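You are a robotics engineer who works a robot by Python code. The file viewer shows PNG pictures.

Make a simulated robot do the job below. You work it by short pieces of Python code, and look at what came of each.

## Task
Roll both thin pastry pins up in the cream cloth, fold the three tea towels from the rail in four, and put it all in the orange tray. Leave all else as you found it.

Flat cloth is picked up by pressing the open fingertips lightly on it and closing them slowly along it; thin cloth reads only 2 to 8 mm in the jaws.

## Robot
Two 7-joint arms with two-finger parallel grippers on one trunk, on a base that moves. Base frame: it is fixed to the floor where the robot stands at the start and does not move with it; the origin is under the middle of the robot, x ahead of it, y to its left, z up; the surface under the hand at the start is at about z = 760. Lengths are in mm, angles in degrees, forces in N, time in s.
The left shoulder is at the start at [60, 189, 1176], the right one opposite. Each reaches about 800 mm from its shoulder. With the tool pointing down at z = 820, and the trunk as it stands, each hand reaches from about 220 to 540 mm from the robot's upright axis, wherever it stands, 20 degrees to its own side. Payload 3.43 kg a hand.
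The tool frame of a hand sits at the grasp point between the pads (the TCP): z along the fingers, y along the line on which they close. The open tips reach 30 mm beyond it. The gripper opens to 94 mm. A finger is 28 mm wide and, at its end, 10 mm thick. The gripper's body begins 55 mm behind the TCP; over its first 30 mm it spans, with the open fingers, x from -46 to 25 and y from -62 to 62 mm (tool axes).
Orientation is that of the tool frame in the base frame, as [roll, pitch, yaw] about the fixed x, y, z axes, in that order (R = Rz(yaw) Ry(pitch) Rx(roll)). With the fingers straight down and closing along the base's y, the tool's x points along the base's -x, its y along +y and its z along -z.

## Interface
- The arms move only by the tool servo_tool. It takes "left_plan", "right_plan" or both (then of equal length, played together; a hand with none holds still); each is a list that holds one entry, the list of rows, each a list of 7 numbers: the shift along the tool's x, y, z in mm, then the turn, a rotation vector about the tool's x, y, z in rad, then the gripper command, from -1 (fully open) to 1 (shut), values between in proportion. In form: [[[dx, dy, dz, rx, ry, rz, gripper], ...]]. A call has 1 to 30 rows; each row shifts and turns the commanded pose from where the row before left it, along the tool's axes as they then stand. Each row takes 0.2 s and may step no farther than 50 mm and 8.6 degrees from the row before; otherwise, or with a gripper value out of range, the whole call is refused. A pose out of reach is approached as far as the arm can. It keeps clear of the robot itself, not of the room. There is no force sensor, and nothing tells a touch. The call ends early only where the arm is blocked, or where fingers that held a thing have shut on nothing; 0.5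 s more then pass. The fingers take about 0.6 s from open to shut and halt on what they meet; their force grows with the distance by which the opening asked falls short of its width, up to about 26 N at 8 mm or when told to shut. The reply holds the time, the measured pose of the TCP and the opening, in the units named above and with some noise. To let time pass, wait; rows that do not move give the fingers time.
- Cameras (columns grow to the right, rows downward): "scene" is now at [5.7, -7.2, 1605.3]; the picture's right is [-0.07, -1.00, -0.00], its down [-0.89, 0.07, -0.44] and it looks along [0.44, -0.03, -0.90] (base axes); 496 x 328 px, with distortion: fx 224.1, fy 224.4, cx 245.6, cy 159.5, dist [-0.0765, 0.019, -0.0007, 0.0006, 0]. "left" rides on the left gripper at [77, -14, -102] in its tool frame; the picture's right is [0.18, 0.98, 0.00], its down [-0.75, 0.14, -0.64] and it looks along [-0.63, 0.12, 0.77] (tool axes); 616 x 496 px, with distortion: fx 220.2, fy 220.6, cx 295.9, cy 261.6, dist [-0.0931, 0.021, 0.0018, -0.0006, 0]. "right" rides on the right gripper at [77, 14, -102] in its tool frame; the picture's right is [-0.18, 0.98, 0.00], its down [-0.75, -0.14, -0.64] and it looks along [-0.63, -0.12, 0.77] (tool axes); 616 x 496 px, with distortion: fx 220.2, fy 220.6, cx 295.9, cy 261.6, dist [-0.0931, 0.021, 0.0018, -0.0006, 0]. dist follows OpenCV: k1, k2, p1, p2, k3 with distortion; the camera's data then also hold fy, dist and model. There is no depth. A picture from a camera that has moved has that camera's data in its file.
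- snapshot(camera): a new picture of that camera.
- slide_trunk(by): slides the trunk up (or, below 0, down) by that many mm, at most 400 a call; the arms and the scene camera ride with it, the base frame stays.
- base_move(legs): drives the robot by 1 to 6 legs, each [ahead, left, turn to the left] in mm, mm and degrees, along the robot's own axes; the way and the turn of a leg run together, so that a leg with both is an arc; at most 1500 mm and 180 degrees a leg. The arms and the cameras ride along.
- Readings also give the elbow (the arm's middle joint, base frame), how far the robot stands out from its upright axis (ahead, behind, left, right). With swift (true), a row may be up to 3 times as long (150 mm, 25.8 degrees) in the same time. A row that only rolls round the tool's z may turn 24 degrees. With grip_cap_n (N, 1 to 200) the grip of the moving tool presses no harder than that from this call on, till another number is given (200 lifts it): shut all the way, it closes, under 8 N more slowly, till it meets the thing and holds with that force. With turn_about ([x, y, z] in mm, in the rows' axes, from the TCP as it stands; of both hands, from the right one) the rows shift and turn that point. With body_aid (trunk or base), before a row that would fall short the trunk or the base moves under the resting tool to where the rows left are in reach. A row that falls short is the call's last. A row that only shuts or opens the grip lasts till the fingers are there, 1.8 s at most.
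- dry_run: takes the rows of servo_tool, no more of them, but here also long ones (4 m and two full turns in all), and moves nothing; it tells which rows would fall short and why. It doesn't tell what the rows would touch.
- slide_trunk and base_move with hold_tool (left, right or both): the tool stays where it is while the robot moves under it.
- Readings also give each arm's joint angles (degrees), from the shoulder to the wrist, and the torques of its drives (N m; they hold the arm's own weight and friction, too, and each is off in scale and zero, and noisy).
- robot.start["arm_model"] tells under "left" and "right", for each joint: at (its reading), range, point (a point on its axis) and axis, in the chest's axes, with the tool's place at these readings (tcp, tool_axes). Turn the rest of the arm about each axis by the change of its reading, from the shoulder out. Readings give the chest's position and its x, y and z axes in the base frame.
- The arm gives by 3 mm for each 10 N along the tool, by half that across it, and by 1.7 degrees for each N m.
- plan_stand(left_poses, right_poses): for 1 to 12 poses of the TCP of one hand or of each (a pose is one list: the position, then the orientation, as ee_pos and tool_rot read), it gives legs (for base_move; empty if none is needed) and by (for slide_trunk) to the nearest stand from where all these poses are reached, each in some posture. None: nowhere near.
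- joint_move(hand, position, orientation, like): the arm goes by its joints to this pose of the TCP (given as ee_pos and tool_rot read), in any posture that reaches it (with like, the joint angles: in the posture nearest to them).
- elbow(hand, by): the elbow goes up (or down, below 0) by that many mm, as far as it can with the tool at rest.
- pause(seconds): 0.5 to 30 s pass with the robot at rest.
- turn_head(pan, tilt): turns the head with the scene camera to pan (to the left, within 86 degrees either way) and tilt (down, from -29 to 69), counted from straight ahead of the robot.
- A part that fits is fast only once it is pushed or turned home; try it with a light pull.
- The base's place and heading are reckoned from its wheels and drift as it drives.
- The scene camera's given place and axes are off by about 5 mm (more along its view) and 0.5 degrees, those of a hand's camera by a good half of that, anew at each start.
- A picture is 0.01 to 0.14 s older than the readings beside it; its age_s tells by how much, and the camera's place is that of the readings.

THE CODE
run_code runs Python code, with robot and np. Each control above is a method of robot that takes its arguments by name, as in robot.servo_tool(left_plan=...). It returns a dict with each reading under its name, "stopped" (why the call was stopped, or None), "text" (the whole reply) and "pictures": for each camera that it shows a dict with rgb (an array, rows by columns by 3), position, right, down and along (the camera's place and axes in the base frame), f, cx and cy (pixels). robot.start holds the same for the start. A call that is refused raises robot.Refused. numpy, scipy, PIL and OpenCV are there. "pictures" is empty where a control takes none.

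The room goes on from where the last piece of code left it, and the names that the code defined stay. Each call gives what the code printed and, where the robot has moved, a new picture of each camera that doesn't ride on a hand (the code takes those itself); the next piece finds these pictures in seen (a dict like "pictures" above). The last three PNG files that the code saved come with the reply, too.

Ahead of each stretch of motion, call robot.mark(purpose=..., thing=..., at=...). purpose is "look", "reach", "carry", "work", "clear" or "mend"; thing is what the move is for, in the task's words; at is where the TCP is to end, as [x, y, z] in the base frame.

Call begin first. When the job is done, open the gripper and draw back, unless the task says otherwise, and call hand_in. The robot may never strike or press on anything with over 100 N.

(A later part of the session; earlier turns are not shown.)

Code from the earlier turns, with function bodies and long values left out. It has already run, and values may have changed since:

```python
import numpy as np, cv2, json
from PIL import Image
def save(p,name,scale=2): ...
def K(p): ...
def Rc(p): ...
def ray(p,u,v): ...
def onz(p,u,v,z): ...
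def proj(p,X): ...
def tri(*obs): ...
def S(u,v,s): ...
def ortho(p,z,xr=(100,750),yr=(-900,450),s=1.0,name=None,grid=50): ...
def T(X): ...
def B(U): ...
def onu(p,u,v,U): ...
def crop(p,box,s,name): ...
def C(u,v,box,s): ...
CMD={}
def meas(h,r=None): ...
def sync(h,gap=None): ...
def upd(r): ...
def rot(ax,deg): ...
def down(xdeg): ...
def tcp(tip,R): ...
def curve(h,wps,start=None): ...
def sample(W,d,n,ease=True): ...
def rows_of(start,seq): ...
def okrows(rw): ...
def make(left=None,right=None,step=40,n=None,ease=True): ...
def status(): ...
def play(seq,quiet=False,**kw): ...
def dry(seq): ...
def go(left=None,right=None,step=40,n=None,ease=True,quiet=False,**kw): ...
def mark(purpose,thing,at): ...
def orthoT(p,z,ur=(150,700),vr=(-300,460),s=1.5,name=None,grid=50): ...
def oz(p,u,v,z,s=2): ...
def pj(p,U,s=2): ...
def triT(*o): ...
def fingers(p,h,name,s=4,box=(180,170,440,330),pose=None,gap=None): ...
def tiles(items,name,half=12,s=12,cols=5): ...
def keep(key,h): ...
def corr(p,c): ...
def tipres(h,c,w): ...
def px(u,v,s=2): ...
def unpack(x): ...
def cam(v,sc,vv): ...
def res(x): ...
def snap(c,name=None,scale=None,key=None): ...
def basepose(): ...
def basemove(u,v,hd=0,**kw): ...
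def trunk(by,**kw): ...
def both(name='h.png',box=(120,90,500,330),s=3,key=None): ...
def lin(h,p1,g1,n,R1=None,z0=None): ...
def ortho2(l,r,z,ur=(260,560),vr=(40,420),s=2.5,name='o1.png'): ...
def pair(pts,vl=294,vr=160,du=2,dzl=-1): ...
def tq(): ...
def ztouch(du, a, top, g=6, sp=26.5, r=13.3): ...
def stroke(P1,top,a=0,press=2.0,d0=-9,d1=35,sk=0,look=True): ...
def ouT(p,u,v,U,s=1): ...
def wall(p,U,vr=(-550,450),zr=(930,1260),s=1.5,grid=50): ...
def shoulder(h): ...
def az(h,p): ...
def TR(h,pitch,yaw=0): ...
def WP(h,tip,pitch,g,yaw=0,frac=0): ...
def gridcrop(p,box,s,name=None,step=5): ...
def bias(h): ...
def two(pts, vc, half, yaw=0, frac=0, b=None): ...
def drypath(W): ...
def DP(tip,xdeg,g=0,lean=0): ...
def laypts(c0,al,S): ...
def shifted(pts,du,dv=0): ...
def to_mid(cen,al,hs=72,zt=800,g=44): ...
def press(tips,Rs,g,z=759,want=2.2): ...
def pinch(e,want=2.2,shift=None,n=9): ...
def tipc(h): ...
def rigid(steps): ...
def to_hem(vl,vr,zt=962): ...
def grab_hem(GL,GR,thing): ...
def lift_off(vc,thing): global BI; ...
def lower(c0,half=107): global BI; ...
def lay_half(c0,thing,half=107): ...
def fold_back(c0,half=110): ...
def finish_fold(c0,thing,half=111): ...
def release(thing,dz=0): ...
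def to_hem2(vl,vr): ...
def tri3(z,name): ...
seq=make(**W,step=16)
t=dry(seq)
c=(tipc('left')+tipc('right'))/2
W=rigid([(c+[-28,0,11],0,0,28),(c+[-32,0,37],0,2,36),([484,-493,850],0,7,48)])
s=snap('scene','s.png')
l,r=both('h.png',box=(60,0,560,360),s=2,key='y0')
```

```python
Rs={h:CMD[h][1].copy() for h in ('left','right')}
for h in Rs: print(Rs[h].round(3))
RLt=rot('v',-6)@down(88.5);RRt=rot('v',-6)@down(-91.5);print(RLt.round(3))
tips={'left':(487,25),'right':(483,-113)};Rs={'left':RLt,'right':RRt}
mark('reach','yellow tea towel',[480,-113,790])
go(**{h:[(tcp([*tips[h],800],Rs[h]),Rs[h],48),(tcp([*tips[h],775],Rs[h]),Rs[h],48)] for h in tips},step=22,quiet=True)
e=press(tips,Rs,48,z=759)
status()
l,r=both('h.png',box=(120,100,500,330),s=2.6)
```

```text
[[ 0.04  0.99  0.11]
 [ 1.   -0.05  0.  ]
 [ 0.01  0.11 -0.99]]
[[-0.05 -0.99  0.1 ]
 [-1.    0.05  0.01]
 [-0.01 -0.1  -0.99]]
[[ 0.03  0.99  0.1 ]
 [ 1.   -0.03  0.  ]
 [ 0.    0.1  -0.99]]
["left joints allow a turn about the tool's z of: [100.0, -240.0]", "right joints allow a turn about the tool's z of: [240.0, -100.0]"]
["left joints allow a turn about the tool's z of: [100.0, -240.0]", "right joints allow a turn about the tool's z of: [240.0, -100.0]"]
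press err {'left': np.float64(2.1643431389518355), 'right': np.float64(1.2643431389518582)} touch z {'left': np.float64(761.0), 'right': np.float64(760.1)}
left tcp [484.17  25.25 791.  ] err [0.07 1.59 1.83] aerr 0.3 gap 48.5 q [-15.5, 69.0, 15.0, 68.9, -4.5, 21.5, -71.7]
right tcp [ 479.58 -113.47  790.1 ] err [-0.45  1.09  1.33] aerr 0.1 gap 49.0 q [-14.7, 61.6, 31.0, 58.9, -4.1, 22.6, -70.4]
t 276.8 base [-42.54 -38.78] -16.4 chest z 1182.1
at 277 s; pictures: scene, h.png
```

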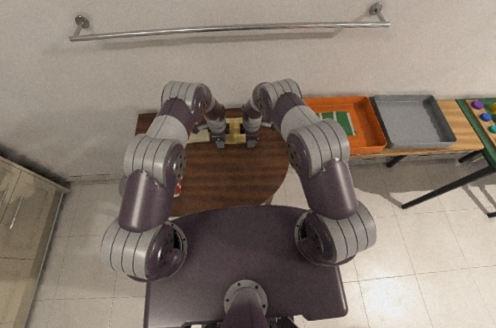

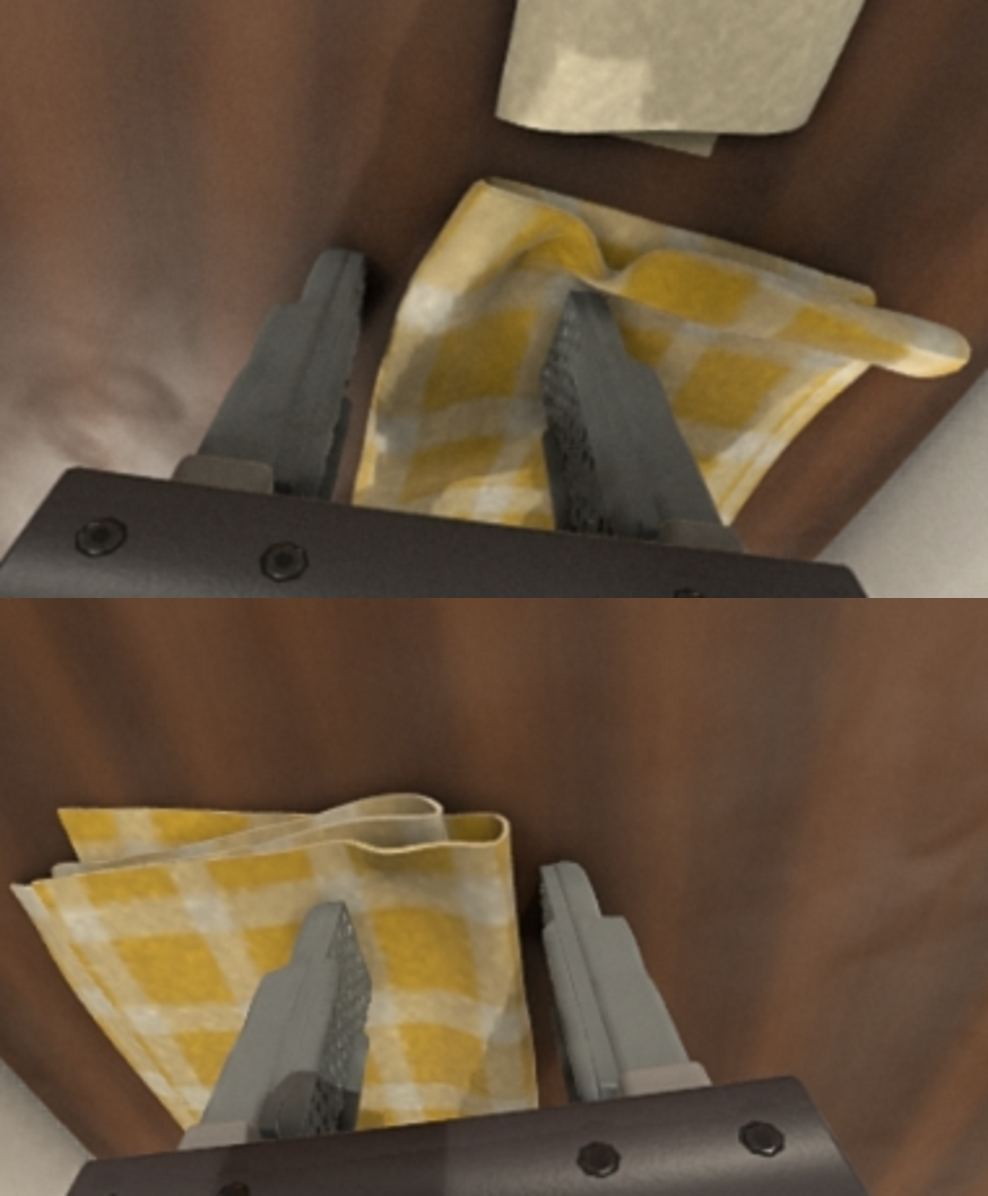

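```python
mark('reach','yellow tea towel',[494,-113,792])
seq={}
for h,dz in(('left',2.0),('right',1.2)):
    p0,R,g=CMD[h];n=10
    seq[h]=[(p0+np.array([14,0,dz])*(i+1)/n,R,48*(1-(i+1)/n)) for i in range(n)];seq[h]+=[seq[h][-1]]*2
play(seq)
l,r=both('h0.png',box=(120,100,500,330),s=2.6)
mark('carry','yellow tea towel',[496,-113,820])
c=(tipc('left')+tipc('right'))/2
go(**rigid([(c+[3,0,28],0,0,0)]),n=3)
l,r=both('h.png',box=(120,100,500,330),s=2.6)
```

```text
["left joints allow a turn about the tool's z of: [100.0, -240.0]", "right joints allow a turn about the tool's z of: [240.0, -100.0]"]
left tcp [497.8   24.28 791.9 ] err [-0.29  0.63  0.73] aerr 0.1 gap 10.2 q [-15.1, 71.1, 13.4, 65.7, -3.8, 23.9, -72.9]
right tcp [ 494.72 -112.84  792.8 ] err [0.7  1.72 2.83] aerr 0.2 gap 5.0 q [-14.4, 64.1, 28.5, 55.7, -3.9, 25.8, -70.9]
t 279.3 base [-42.51 -38.87] -16.4 chest z 1182.0
["left joints allow a turn about the tool's z of: [100.0, -240.0]", "right joints allow a turn about the tool's z of: [240.0, -100.0]"]
left tcp [501.11  24.74 819.2 ] err [0.01 1.09 0.63] aerr 0.1 gap 10.1 q [-15.0, 66.8, 13.4, 68.5, -3.6, 25.5, -73.2]
right tcp [ 497.17 -113.36  819.  ] err [0.15 1.19 0.43] aerr 0.2 gap 4.8 q [-14.2, 59.7, 28.7, 58.5, -3.7, 27.3, -71.3]
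t 280.4 base [-42.51 -38.87] -16.4 chest z 1182.1
at 280 s; pictures: scene, h0.png, h.png
```

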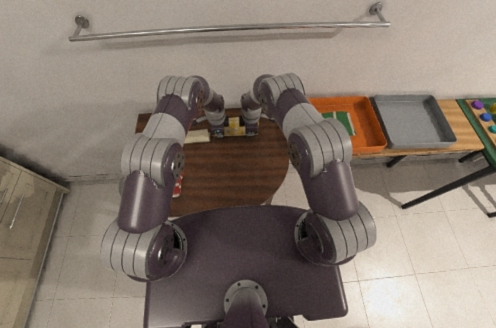

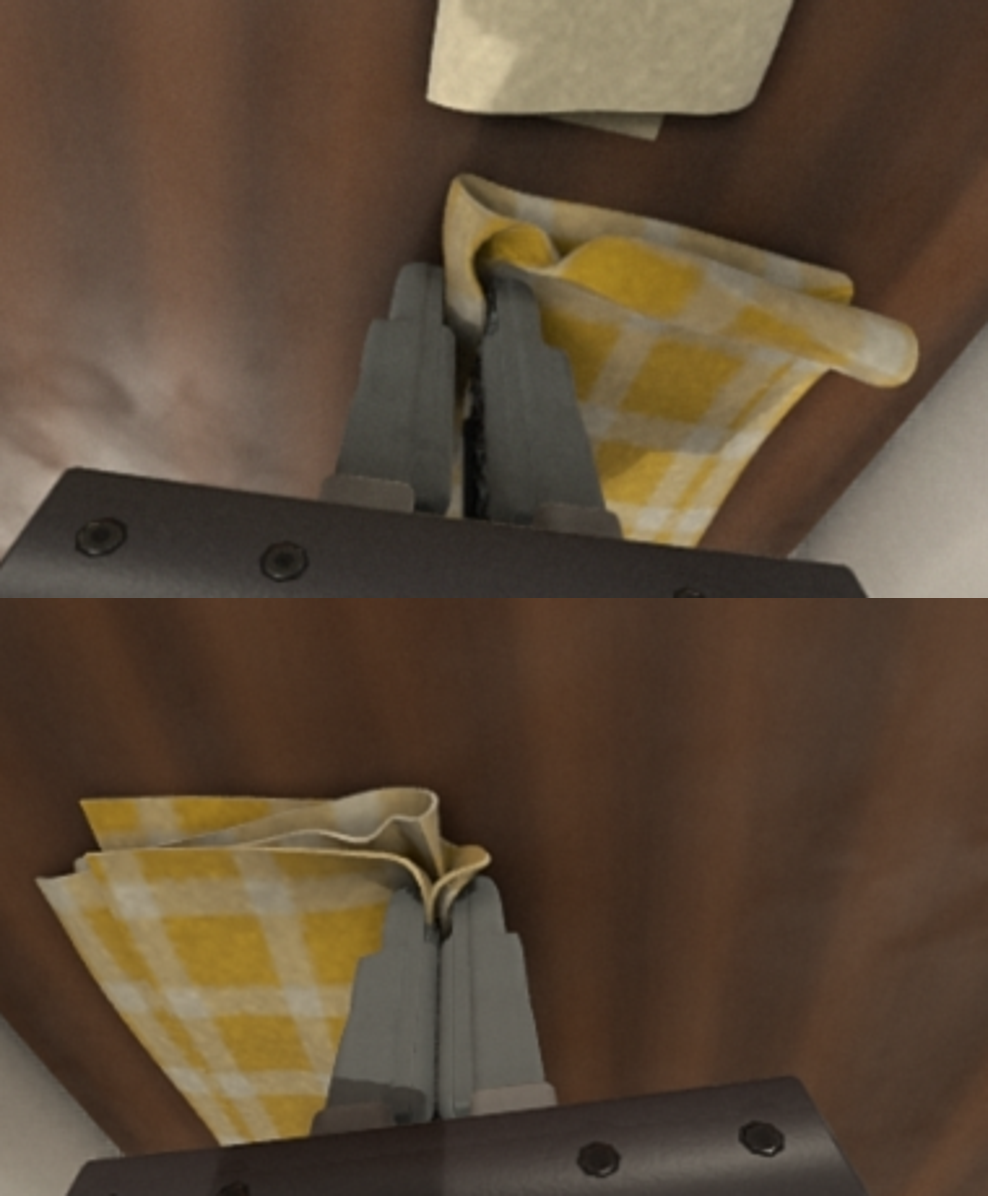

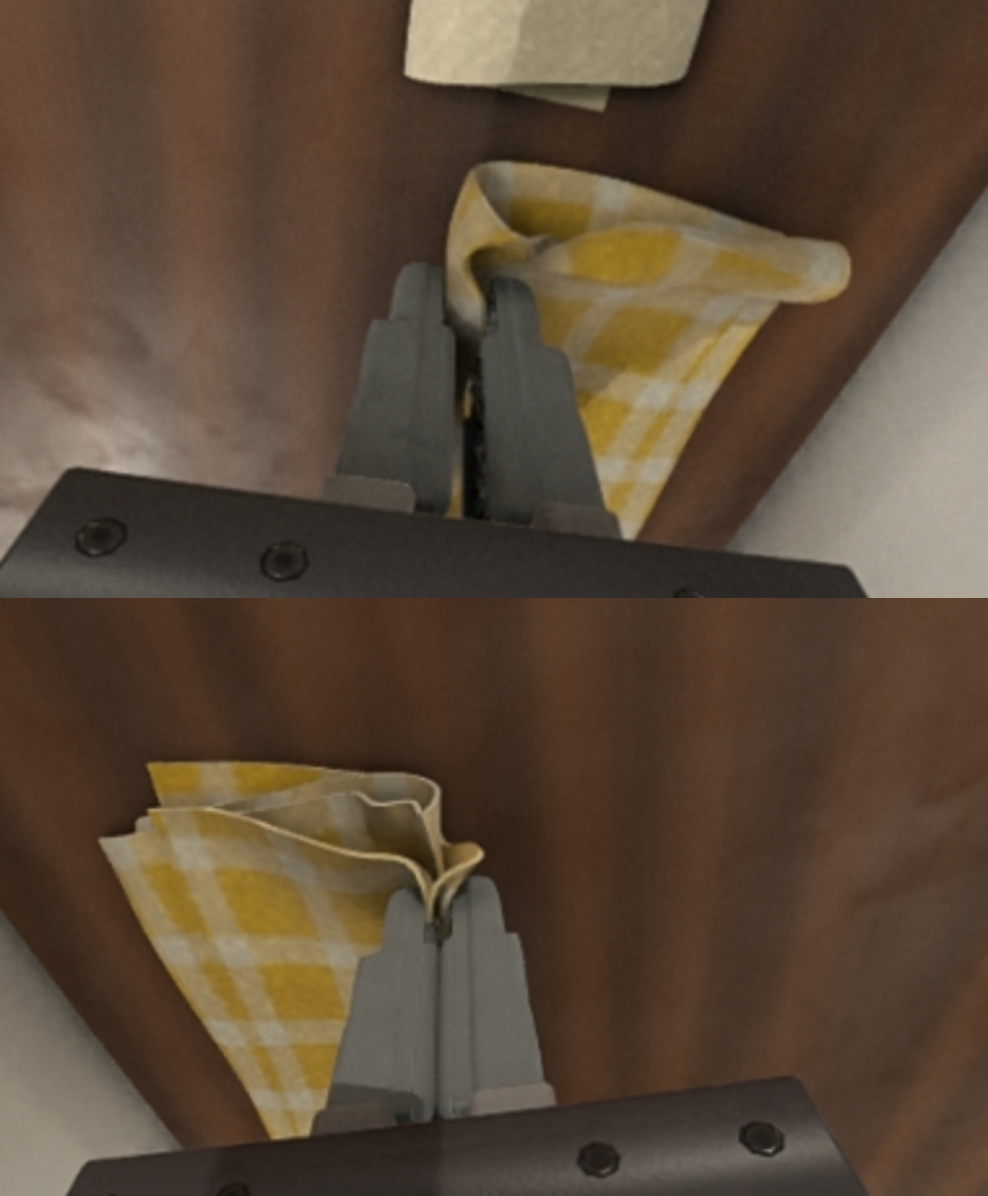

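```python
c=(tipc('left')+tipc('right'))/2;print(c)
W=rigid([([518,-44,835],0,-2,0),([535,-44,885],0,-6,0),([540,-44,945],0,-9,0)])
seq=make(**W,step=22);t=dry(seq)
if 'every row' in t:
    mark('carry','yellow tea towel',W['right'][-1][0]);play(seq)
    s=snap('scene');crop(s,(180,85,300,175),8,'c.png')
    l,r=both('h.png',box=(120,80,500,330),s=2.6)
```

```text
[502.19 -45.45 788.74]
9 rows: every row is in reach
["left joints allow a turn about the tool's z of: [100.0, -240.0]", "right joints allow a turn about the tool's z of: [240.0, -100.0]"]
left tcp [533.79  26.39 974.4 ] err [-0.49  1.15  0.42] aerr 0.3 gap 10.1 q [-14.6, 46.4, 11.6, 78.4, -7.1, 29.3, -71.0]
right tcp [ 530.2  -111.51  975.  ] err [0.   1.46 1.02] aerr 0.2 gap 4.8 q [-14.4, 38.6, 27.2, 68.6, -7.3, 31.3, -68.6]
t 282.8 base [-42.51 -38.87] -16.4 chest z 1182.1
at 283 s; pictures: scene, c.png, h.png
```

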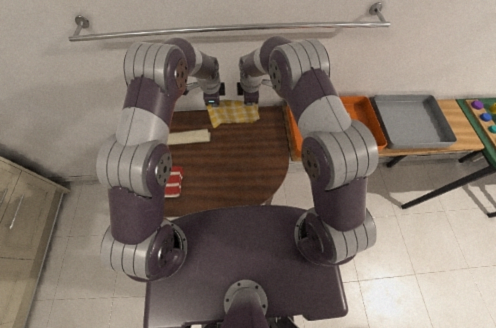

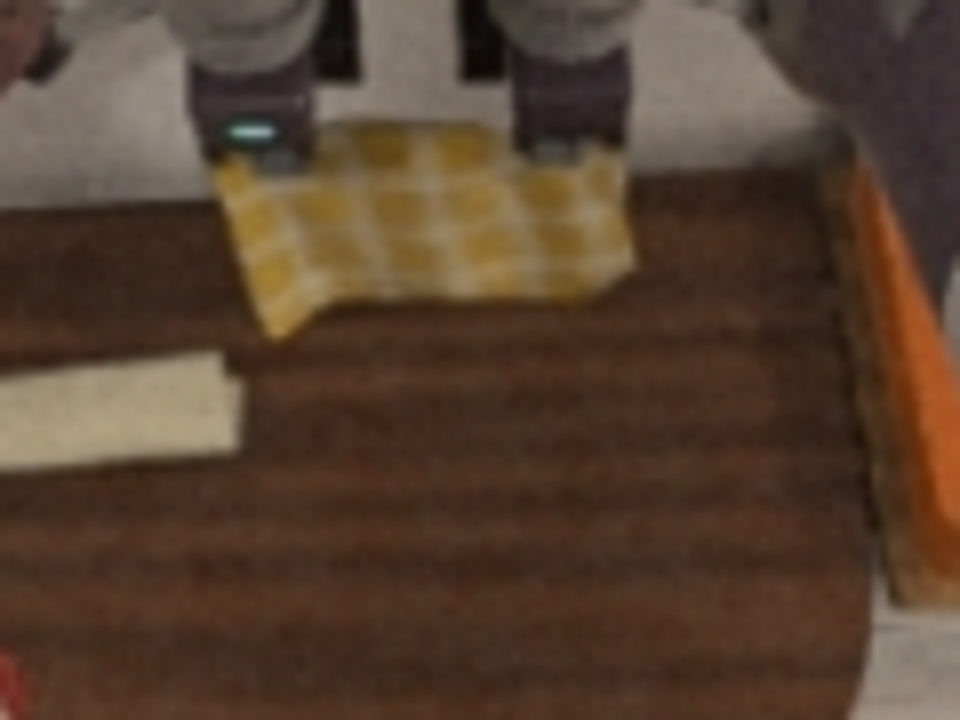

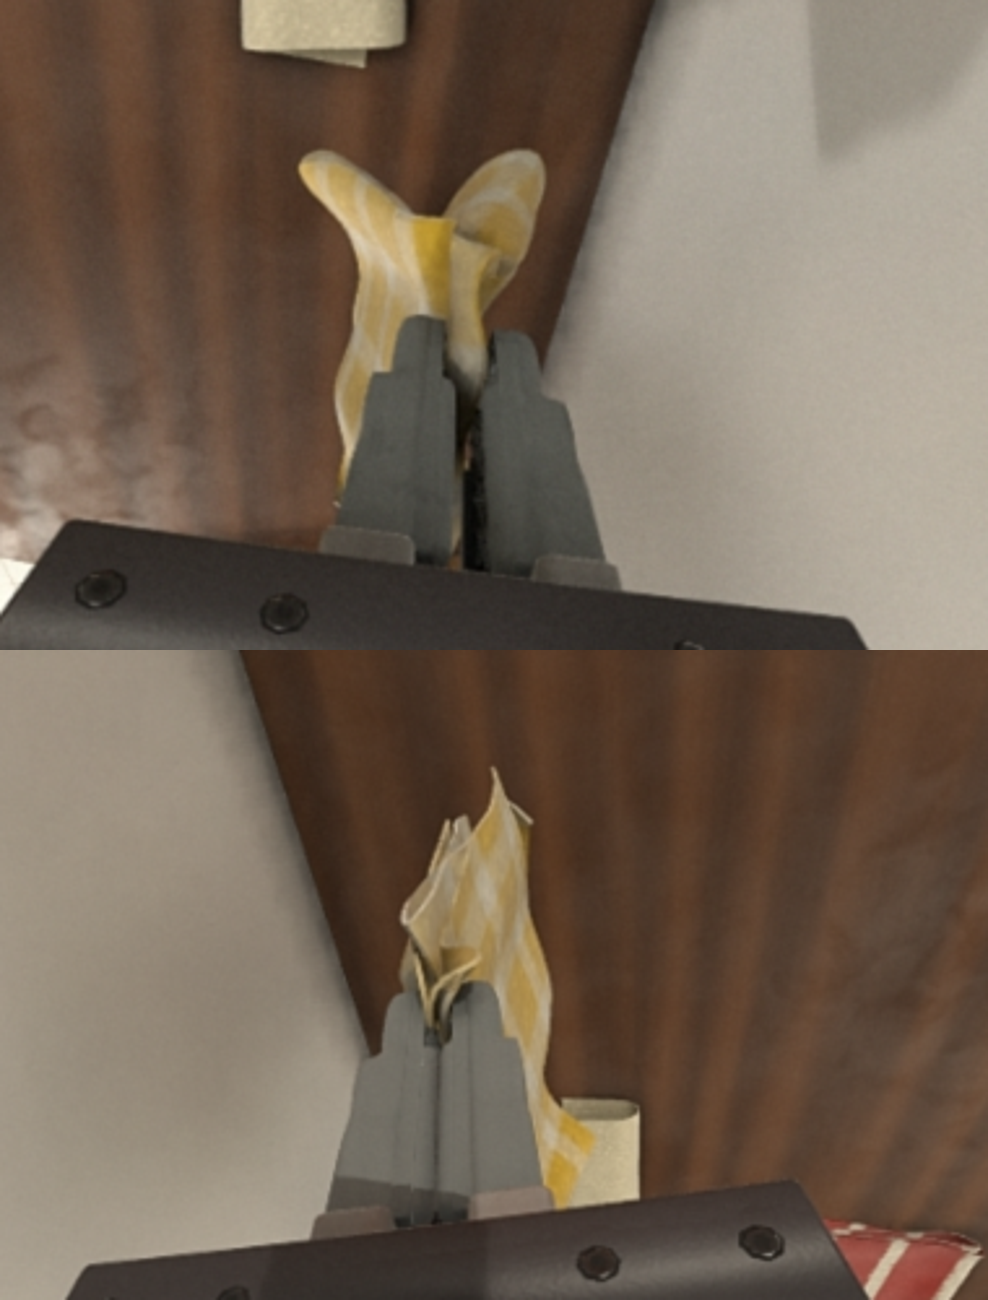

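```python
im=Image.fromarray(np.asarray(r['rgb']).astype(np.uint8)).crop((250,110,370,290));im.resize((840,1260),Image.LANCZOS).save('z.png')
f=lambda x,y:(x/2.6+120,y/2.6+80)
print('near-left corner',triT((l,*f(302,162),1),(r,*f(597,1135-650),1)),triT((l,*f(302,162),1),(s,180+280/8,85+343/8,1)))
print('right corner',triT((r,*f(494,768-650),1),(s,180+634/8,85+268/8,1)))
print('right low',triT((r,*f(532,823-650),1),(s,180+582/8,85+300/8,1)))
```

```text
near-left corner (array([514.04,  42.34, 814.3 ]), [3.5, 3.5]) (array([510.94,  43.3 , 825.9 ]), [2.1, 2.1])
right corner (array([ 544.64, -154.27,  823.7 ]), [1.8, 1.8])
right low (array([ 537.12, -126.77,  806.1 ]), [3.5, 3.5])
at 283 s; pictures: z.png
```

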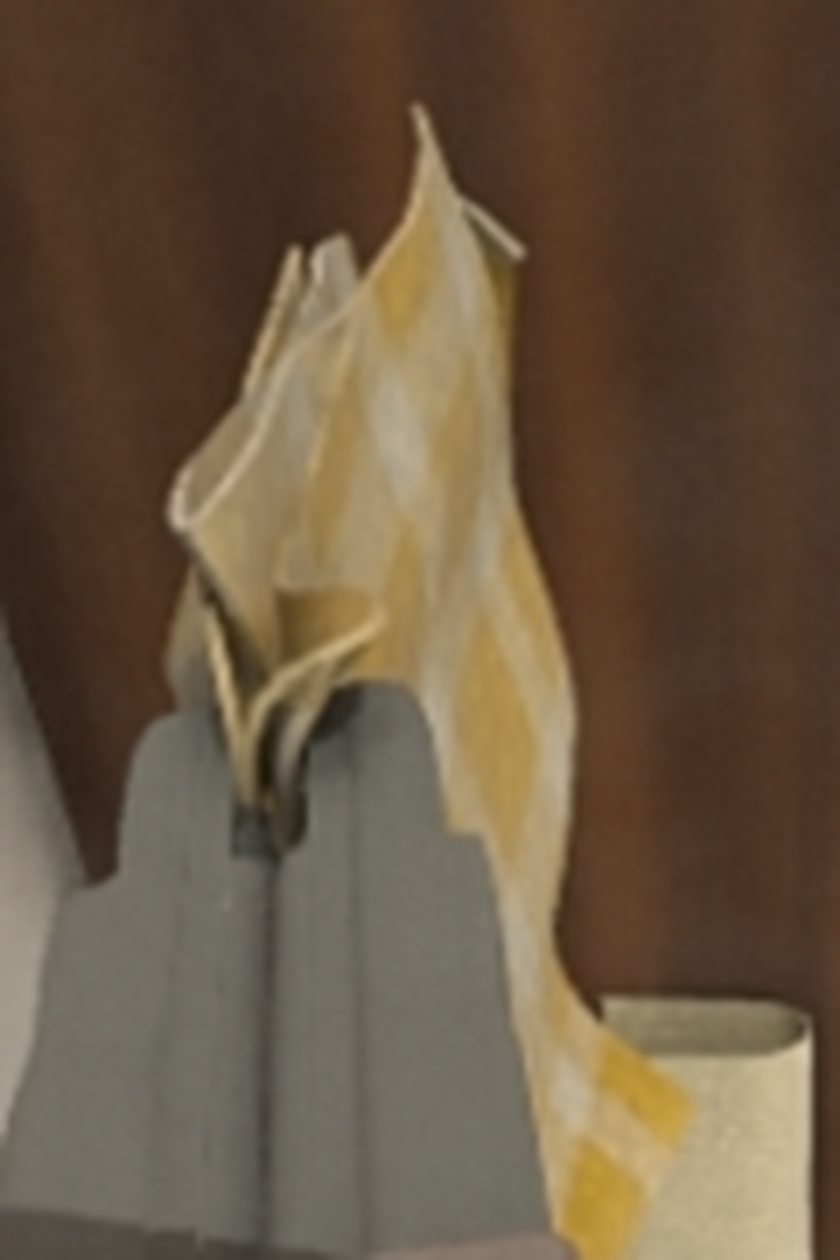

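```python
mark('carry','yellow tea towel',[552,-562,995])
go(**rigid([([555,-44,968],0,-3,0)]),n=2,quiet=True)
basemove(-42,-486)
s=snap('scene');crop(s,(180,85,300,175),8,'c.png')
l,r=both('h.png',box=(60,0,560,360),s=2)
ortho2(l,r,766,ur=(360,700),vr=(-700,-280),s=2)
```

```text
["left joints allow a turn about the tool's z of: [100.0, -240.0]", "right joints allow a turn about the tool's z of: [240.0, -100.0]"]
leg [   0.1 -447.1   -0.1] None
left tcp [ 548.09 -421.18  996.6 ] err [0. 0. 0.] aerr 0.0 gap 10.1 q [-14.5, 44.9, 10.9, 78.0, -8.5, 28.9, -70.1]
right tcp [ 544.41 -559.1   996.8 ] err [0. 0. 0.] aerr 0.0 gap 4.8 q [-14.5, 37.0, 26.6, 68.4, -9.5, 30.7, -66.9]
t 287.0 base [ -40.92 -492.82] -16.4 chest z 1182.0
at 287 s; pictures: scene, c.png, h.png, o1.png
```

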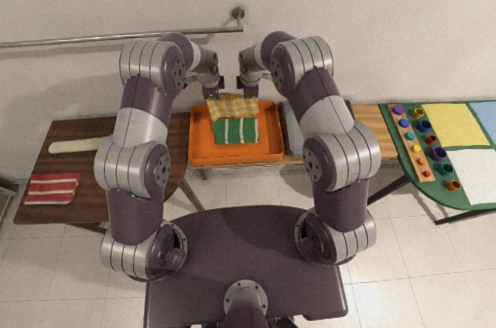

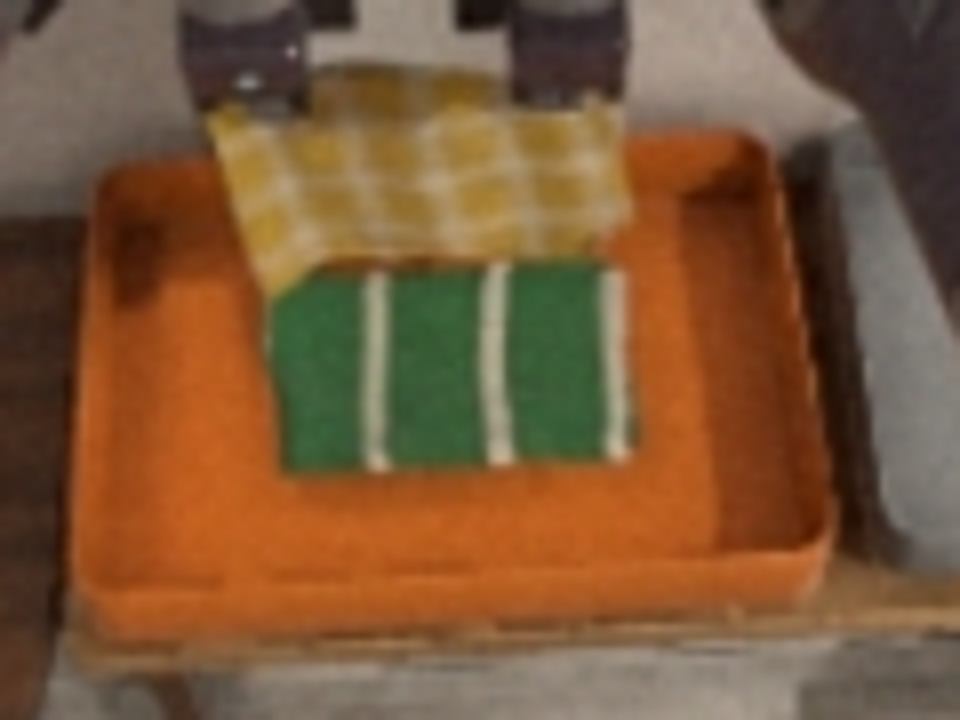

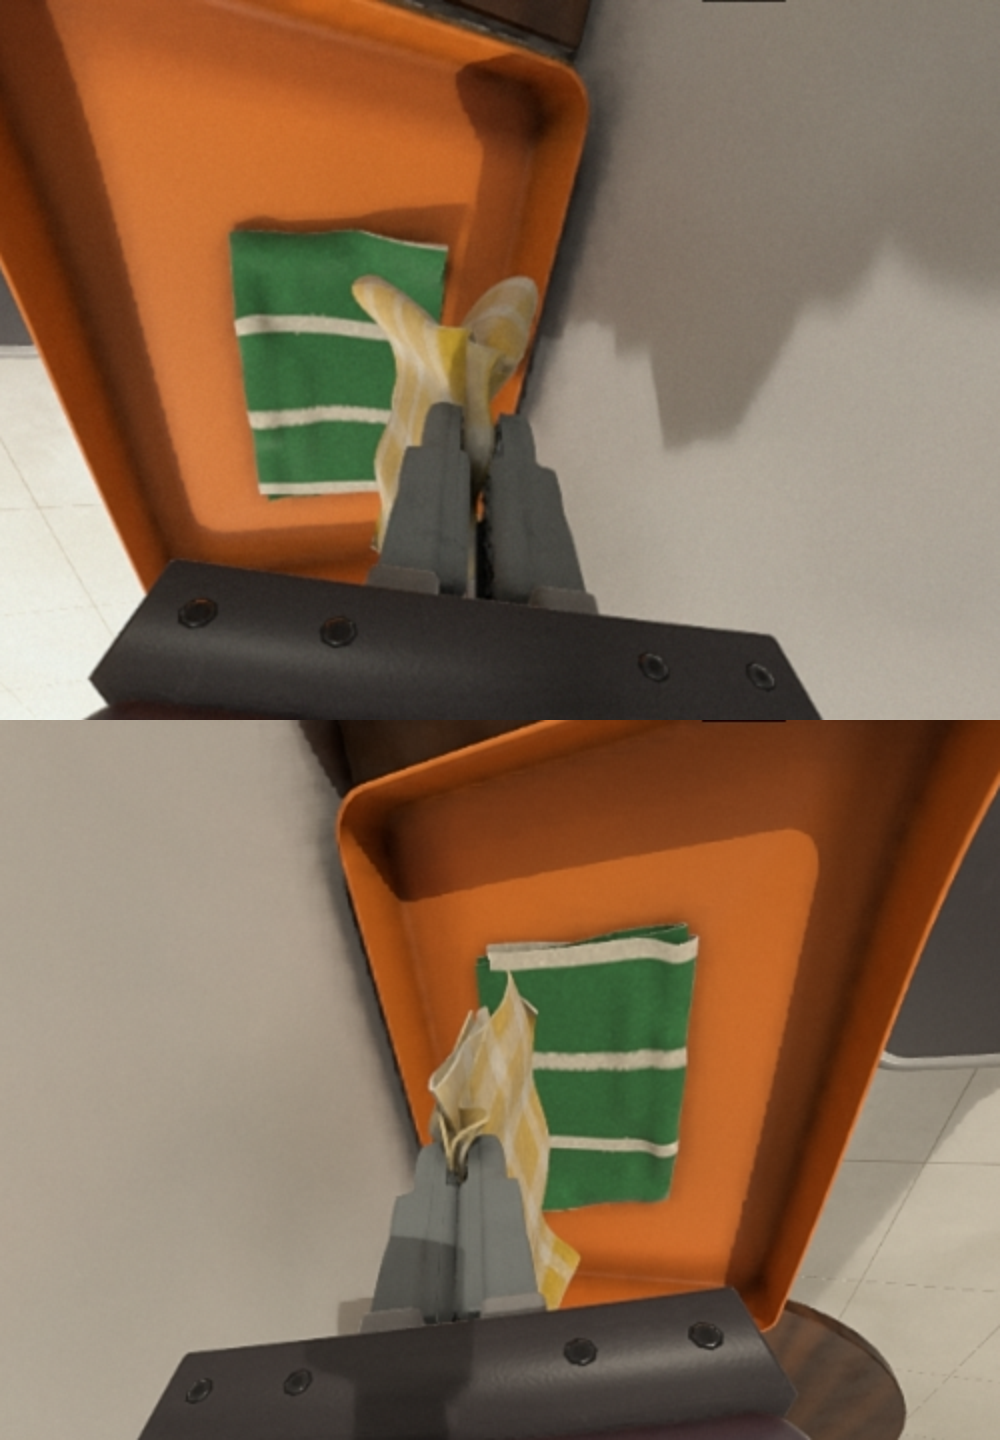

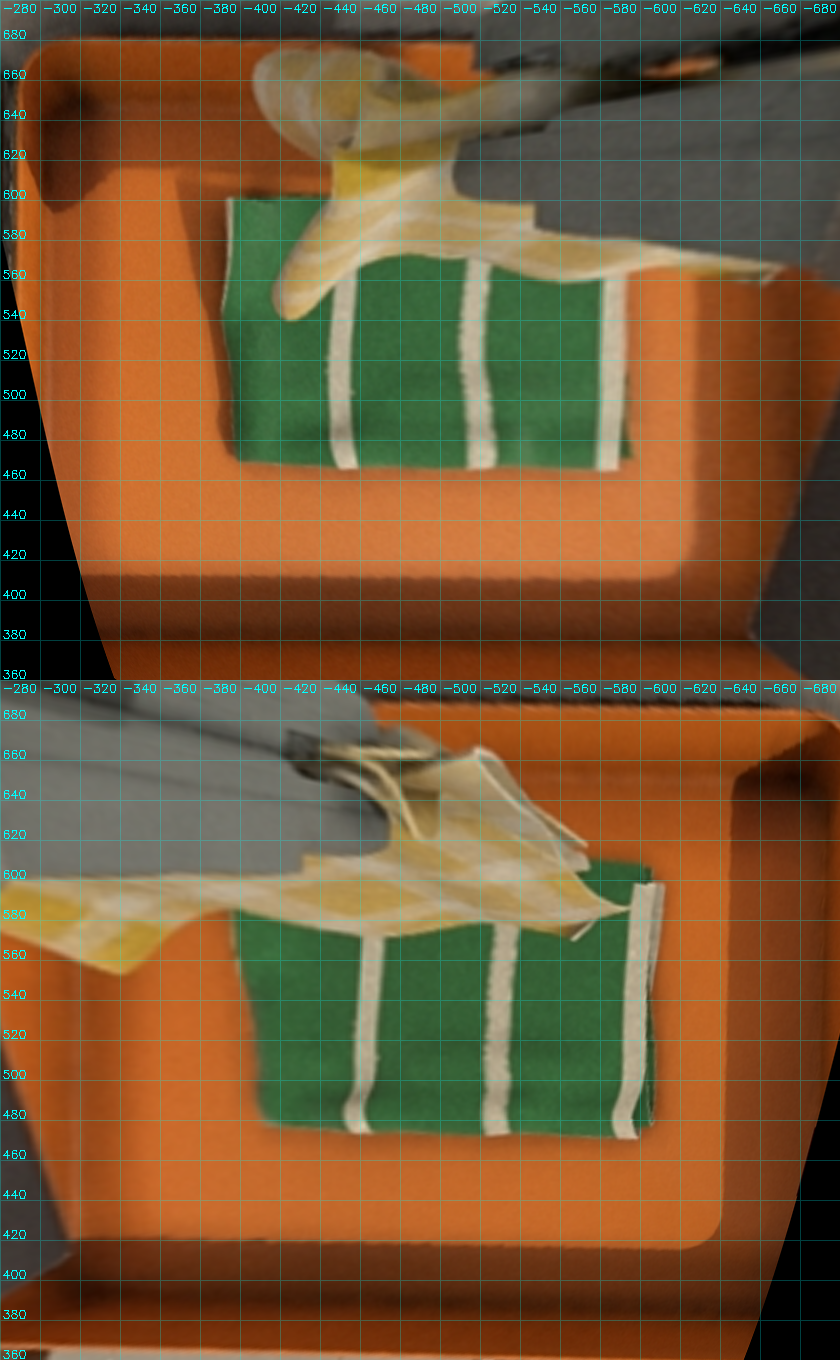

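```python
c=(tipc('left')+tipc('right'))/2;print(c,tipc('left')-tipc('right'))
W=rigid([([598,-484,945],0,-7,0),([622,-480,897],0,-11,0)])
seq=make(**W,step=24);t=dry(seq)
if 'every row' in t:
    mark('carry','yellow tea towel',[480,-565,808]);play(seq,quiet=True)
    W=rigid([([598,-484,888],0,0,0),([568,-489,865],0,2,0),([535,-493,832],0,7,0),([506,-496,801],0,12,0),([487,-496,781],0,16,0)])
    seq=make(**W,step=16);t=dry(seq)
    l0,r0=both('h0.png',box=(60,0,560,360),s=2)
    if 'every row' in t:
        play(seq)
        l,r=both('h.png',box=(60,60,560,360),s=2)
```

```text
[ 555.52 -490.34  968.17] [  3.58 137.94  -0.23]
6 rows: every row is in reach
["left joints allow a turn about the tool's z of: [110.0, -240.0]", "right joints allow a turn about the tool's z of: [230.0, -120.0]"]
12 rows: every row is in reach
["left joints allow a turn about the tool's z of: [120.0, -240.0]", "right joints allow a turn about the tool's z of: [230.0, -130.0]"]
left tcp [ 482.96 -428.06  810.  ] err [ 0.87 -1.16 -0.24] aerr 0.3 gap 10.1 q [-16.9, 61.5, 19.9, 76.0, -20.3, 10.8, -55.0]
right tcp [ 479.42 -565.73  810.7 ] err [ 1.01 -0.91  0.48] aerr 0.3 gap 4.8 q [-15.3, 54.6, 33.1, 68.8, -18.4, 11.2, -56.0]
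t 292.3 base [ -40.86 -493.01] -16.4 chest z 1181.9
at 292 s; pictures: scene, h0.png, h.png
```

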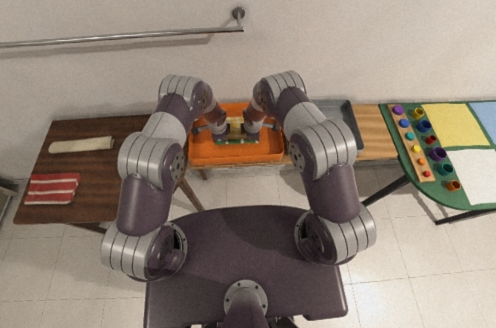

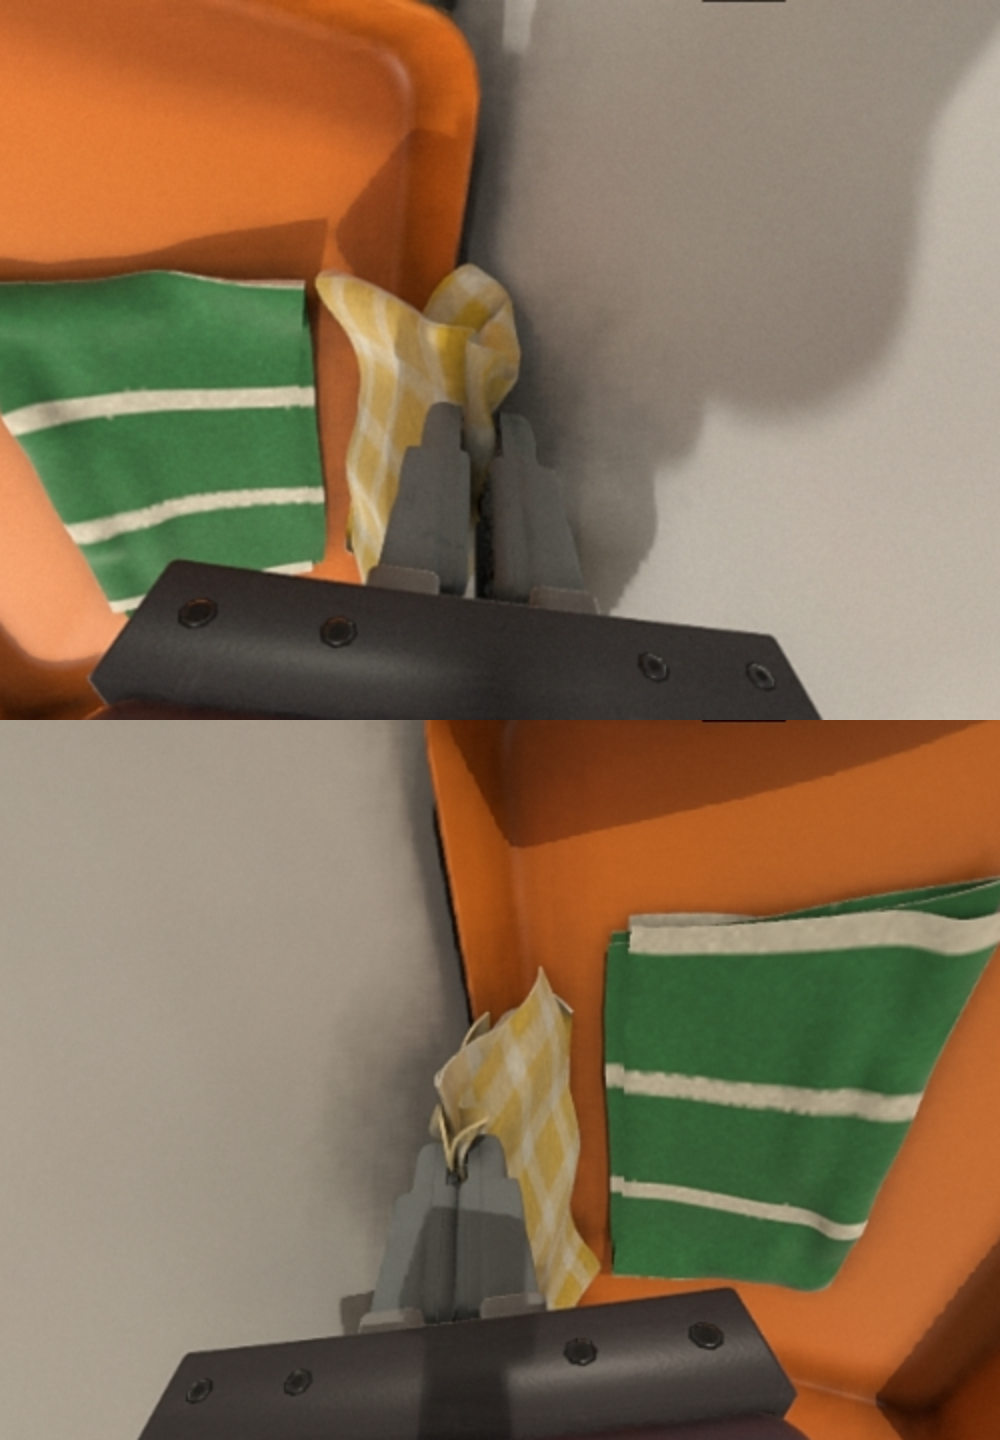

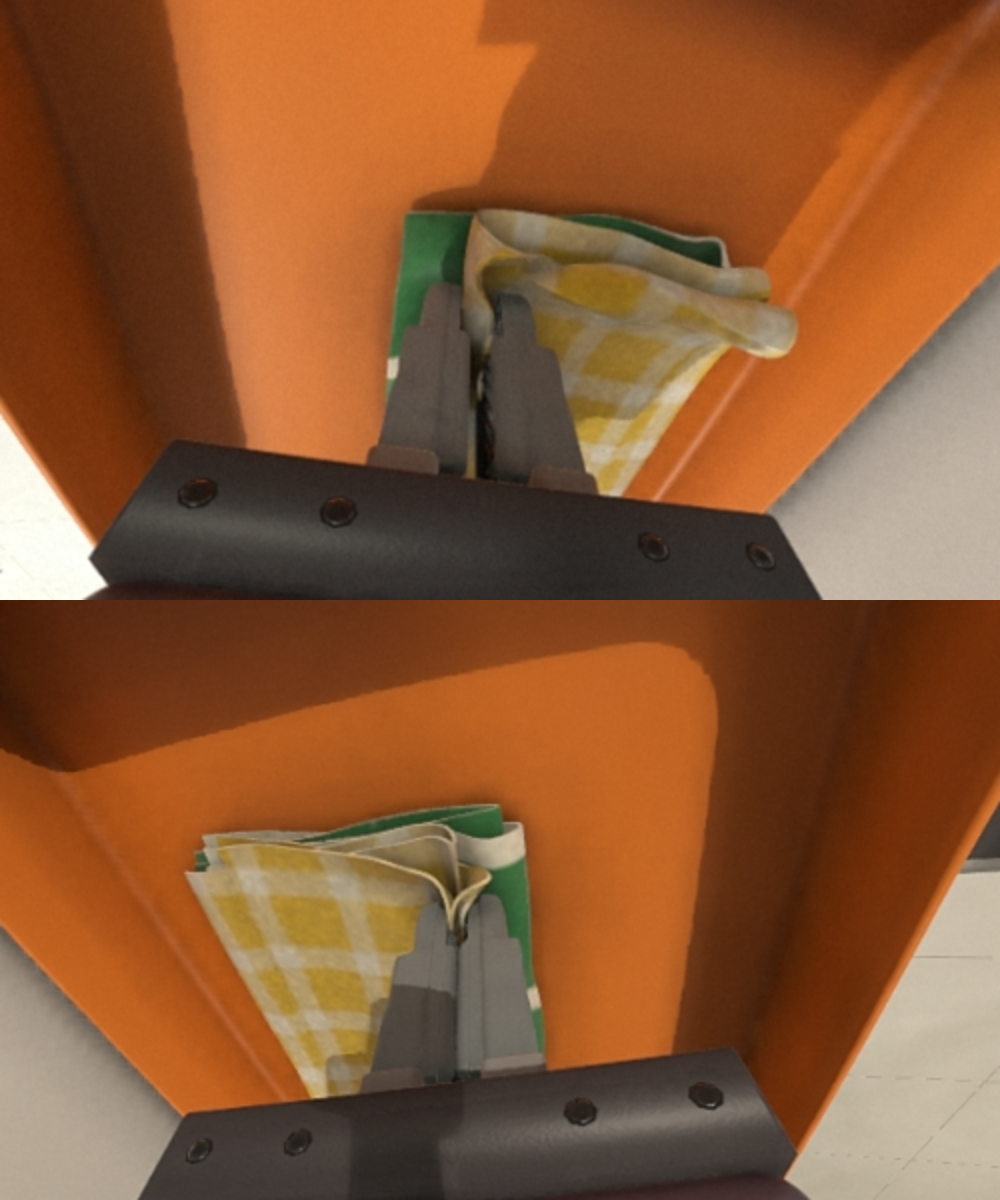

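```python
c=(tipc('left')+tipc('right'))/2;print(c)
W=rigid([(c+[-8,0,0],0,0,24)]);mark('clear','yellow tea towel',[400,-563,885]);go(**W,n=2,quiet=True)
W=rigid([(c+[-30,0,2],0,0,30),(c+[-37,0,30],0,2,38),([440,-494,848],0,6,46),([405,-494,858],0,7,48)]);seq=make(**W,step=22);t=dry(seq)
if 'every row' in t:
    play(seq)
    s=snap('scene');crop(s,(180,85,300,175),8,'c.png')
    l,r=both('h.png',box=(160,0,616,330),s=2.2)
    ortho2(l,r,774,ur=(420,700),vr=(-660,-320),s=2.5)
```

```text
[ 487. -496.  781.]
["left joints allow a turn about the tool's z of: [130.0, -240.0]", "right joints allow a turn about the tool's z of: [230.0, -140.0]"]
7 rows: every row is in reach
["left joints allow a turn about the tool's z of: [110.0, -240.0]", "right joints allow a turn about the tool's z of: [230.0, -110.0]"]
left tcp [ 403.99 -426.21  887.5 ] err [ 0.28 -1.22 -0.34] aerr 0.2 gap 49.1 q [-18.9, 43.7, 19.4, 98.5, -9.2, 12.8, -63.7]
right tcp [ 399.99 -564.13  887.5 ] err [-0.03 -1.21 -0.33] aerr 0.3 gap 46.8 q [-17.6, 35.6, 33.6, 91.0, -7.2, 13.9, -64.4]
t 295.3 base [ -40.86 -493.01] -16.4 chest z 1182.1
at 295 s; pictures: scene, c.png, h.png, o1.png
```

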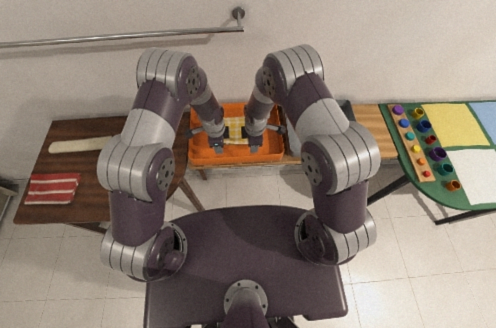

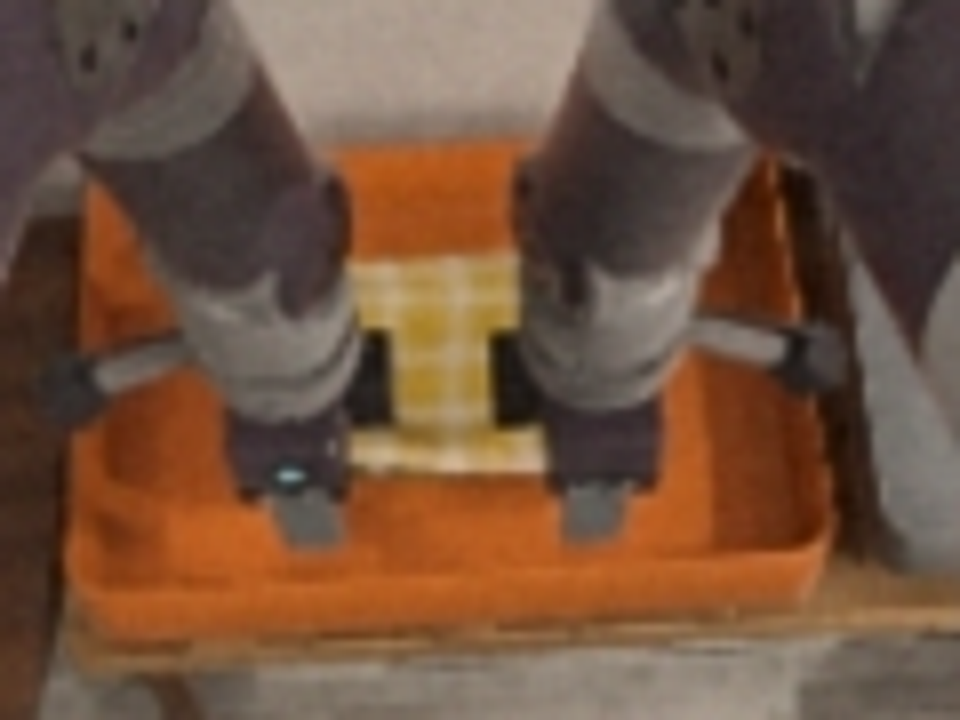

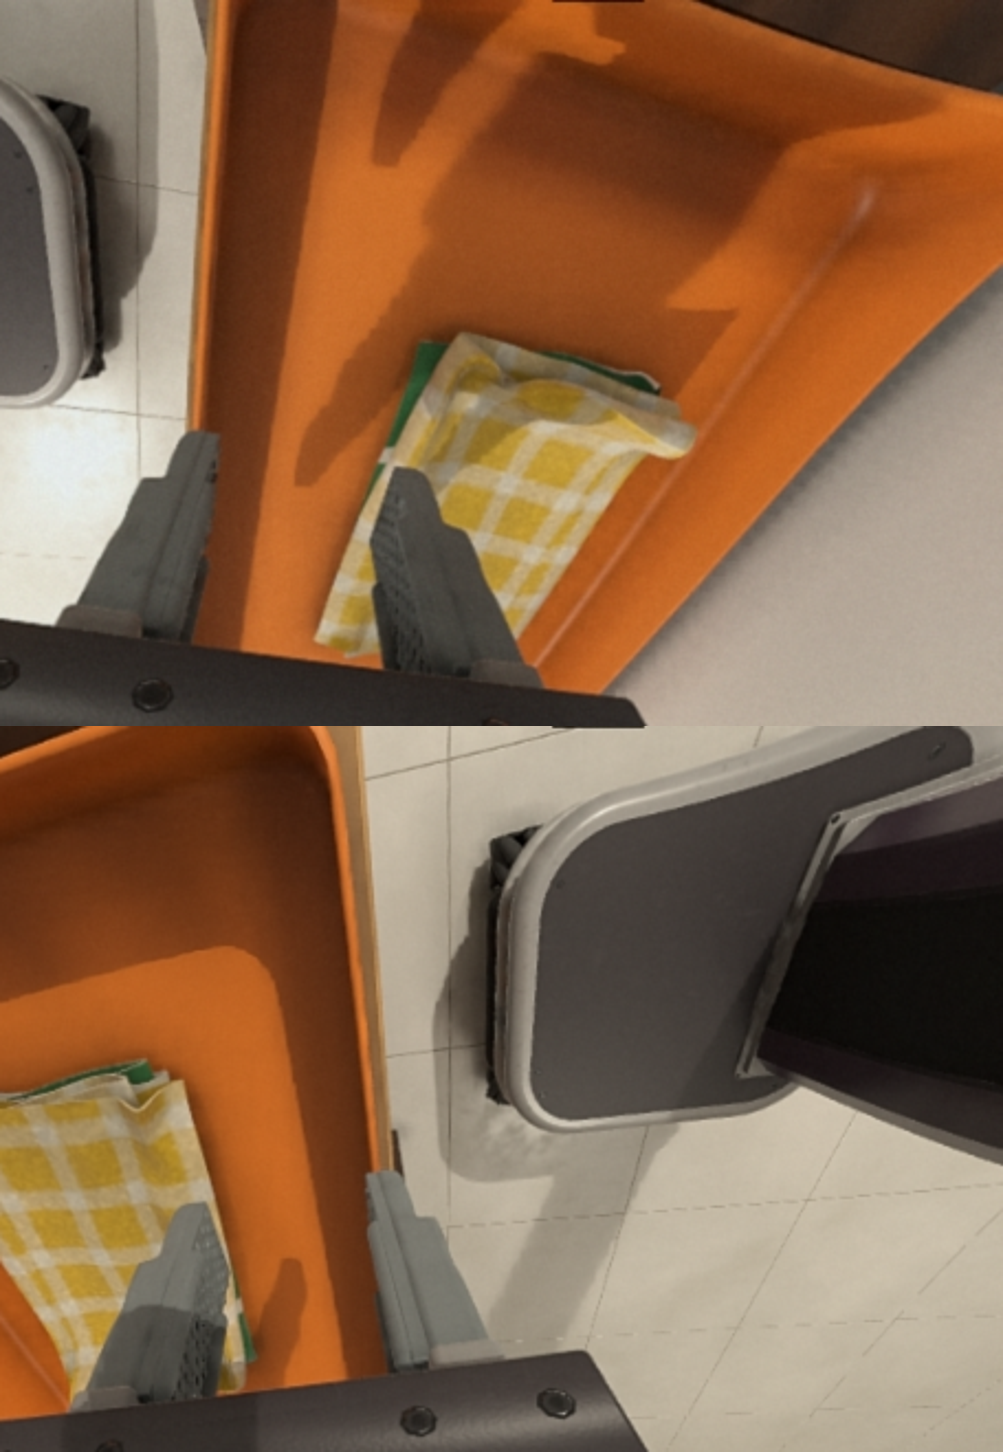

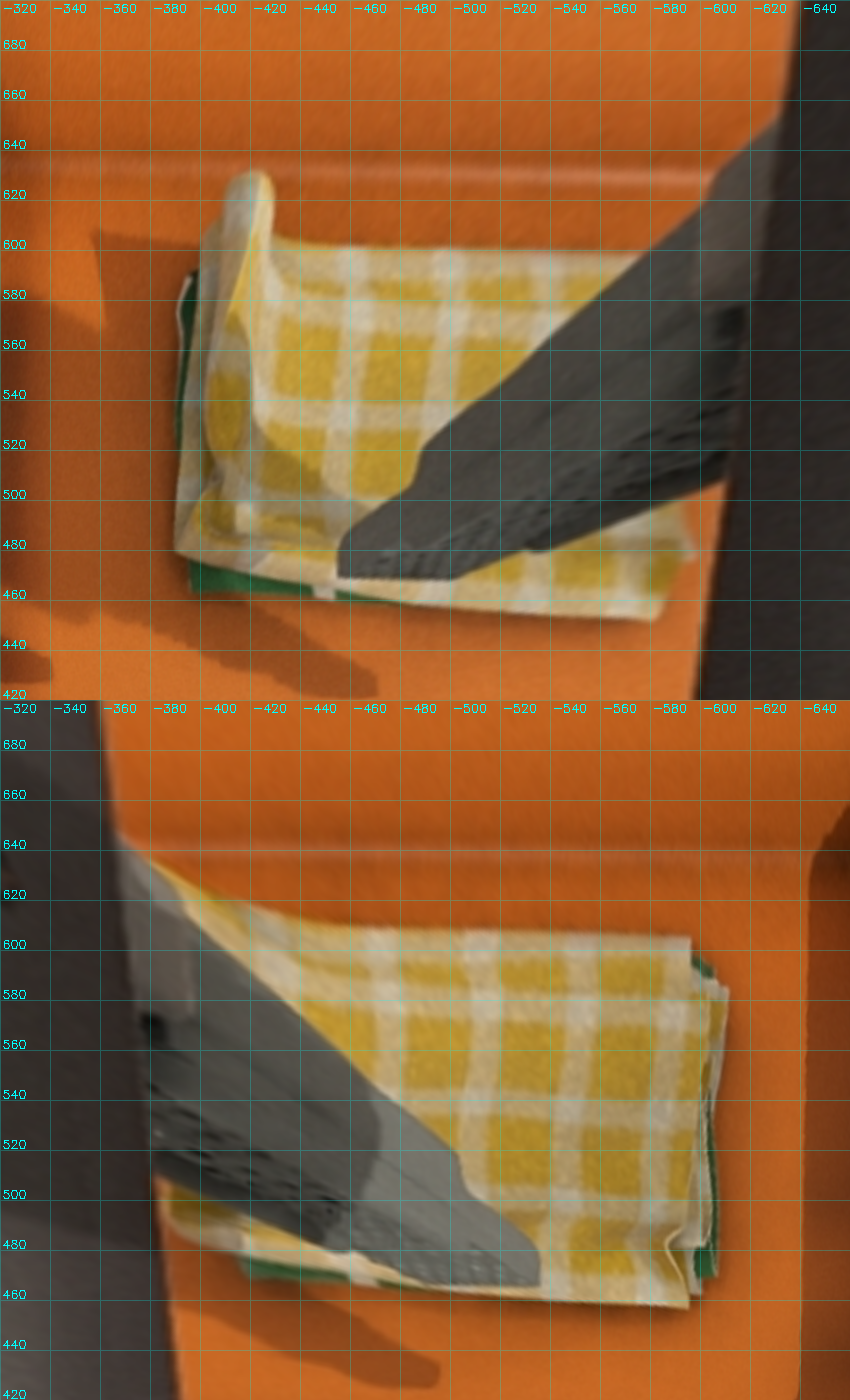

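```python
mark('reach','red tea towel',[290,232,887])
basemove(-150,300)
s=snap('scene','s.png')
l,r=both('h.png',box=(60,0,560,360),s=2,key='r0')
ortho2(l,r,764,ur=(180,460),vr=(130,470),s=2.5)
```

```text
leg [-108.4  793.1   -0.1] None
left tcp [304.56 362.95 887.9 ] err [0. 0. 0.] aerr 0.0 gap 49.1 q [-18.9, 43.7, 19.3, 98.5, -9.1, 12.8, -63.8]
right tcp [299.04 224.89 887.8 ] err [0. 0. 0.] aerr 0.0 gap 46.8 q [-17.6, 35.6, 33.6, 90.9, -7.2, 14.0, -64.5]
t 300.0 base [-143.61  298.92] -17.1 chest z 1181.9
at 300 s; pictures: scene, s.png, h.png, o1.png
```

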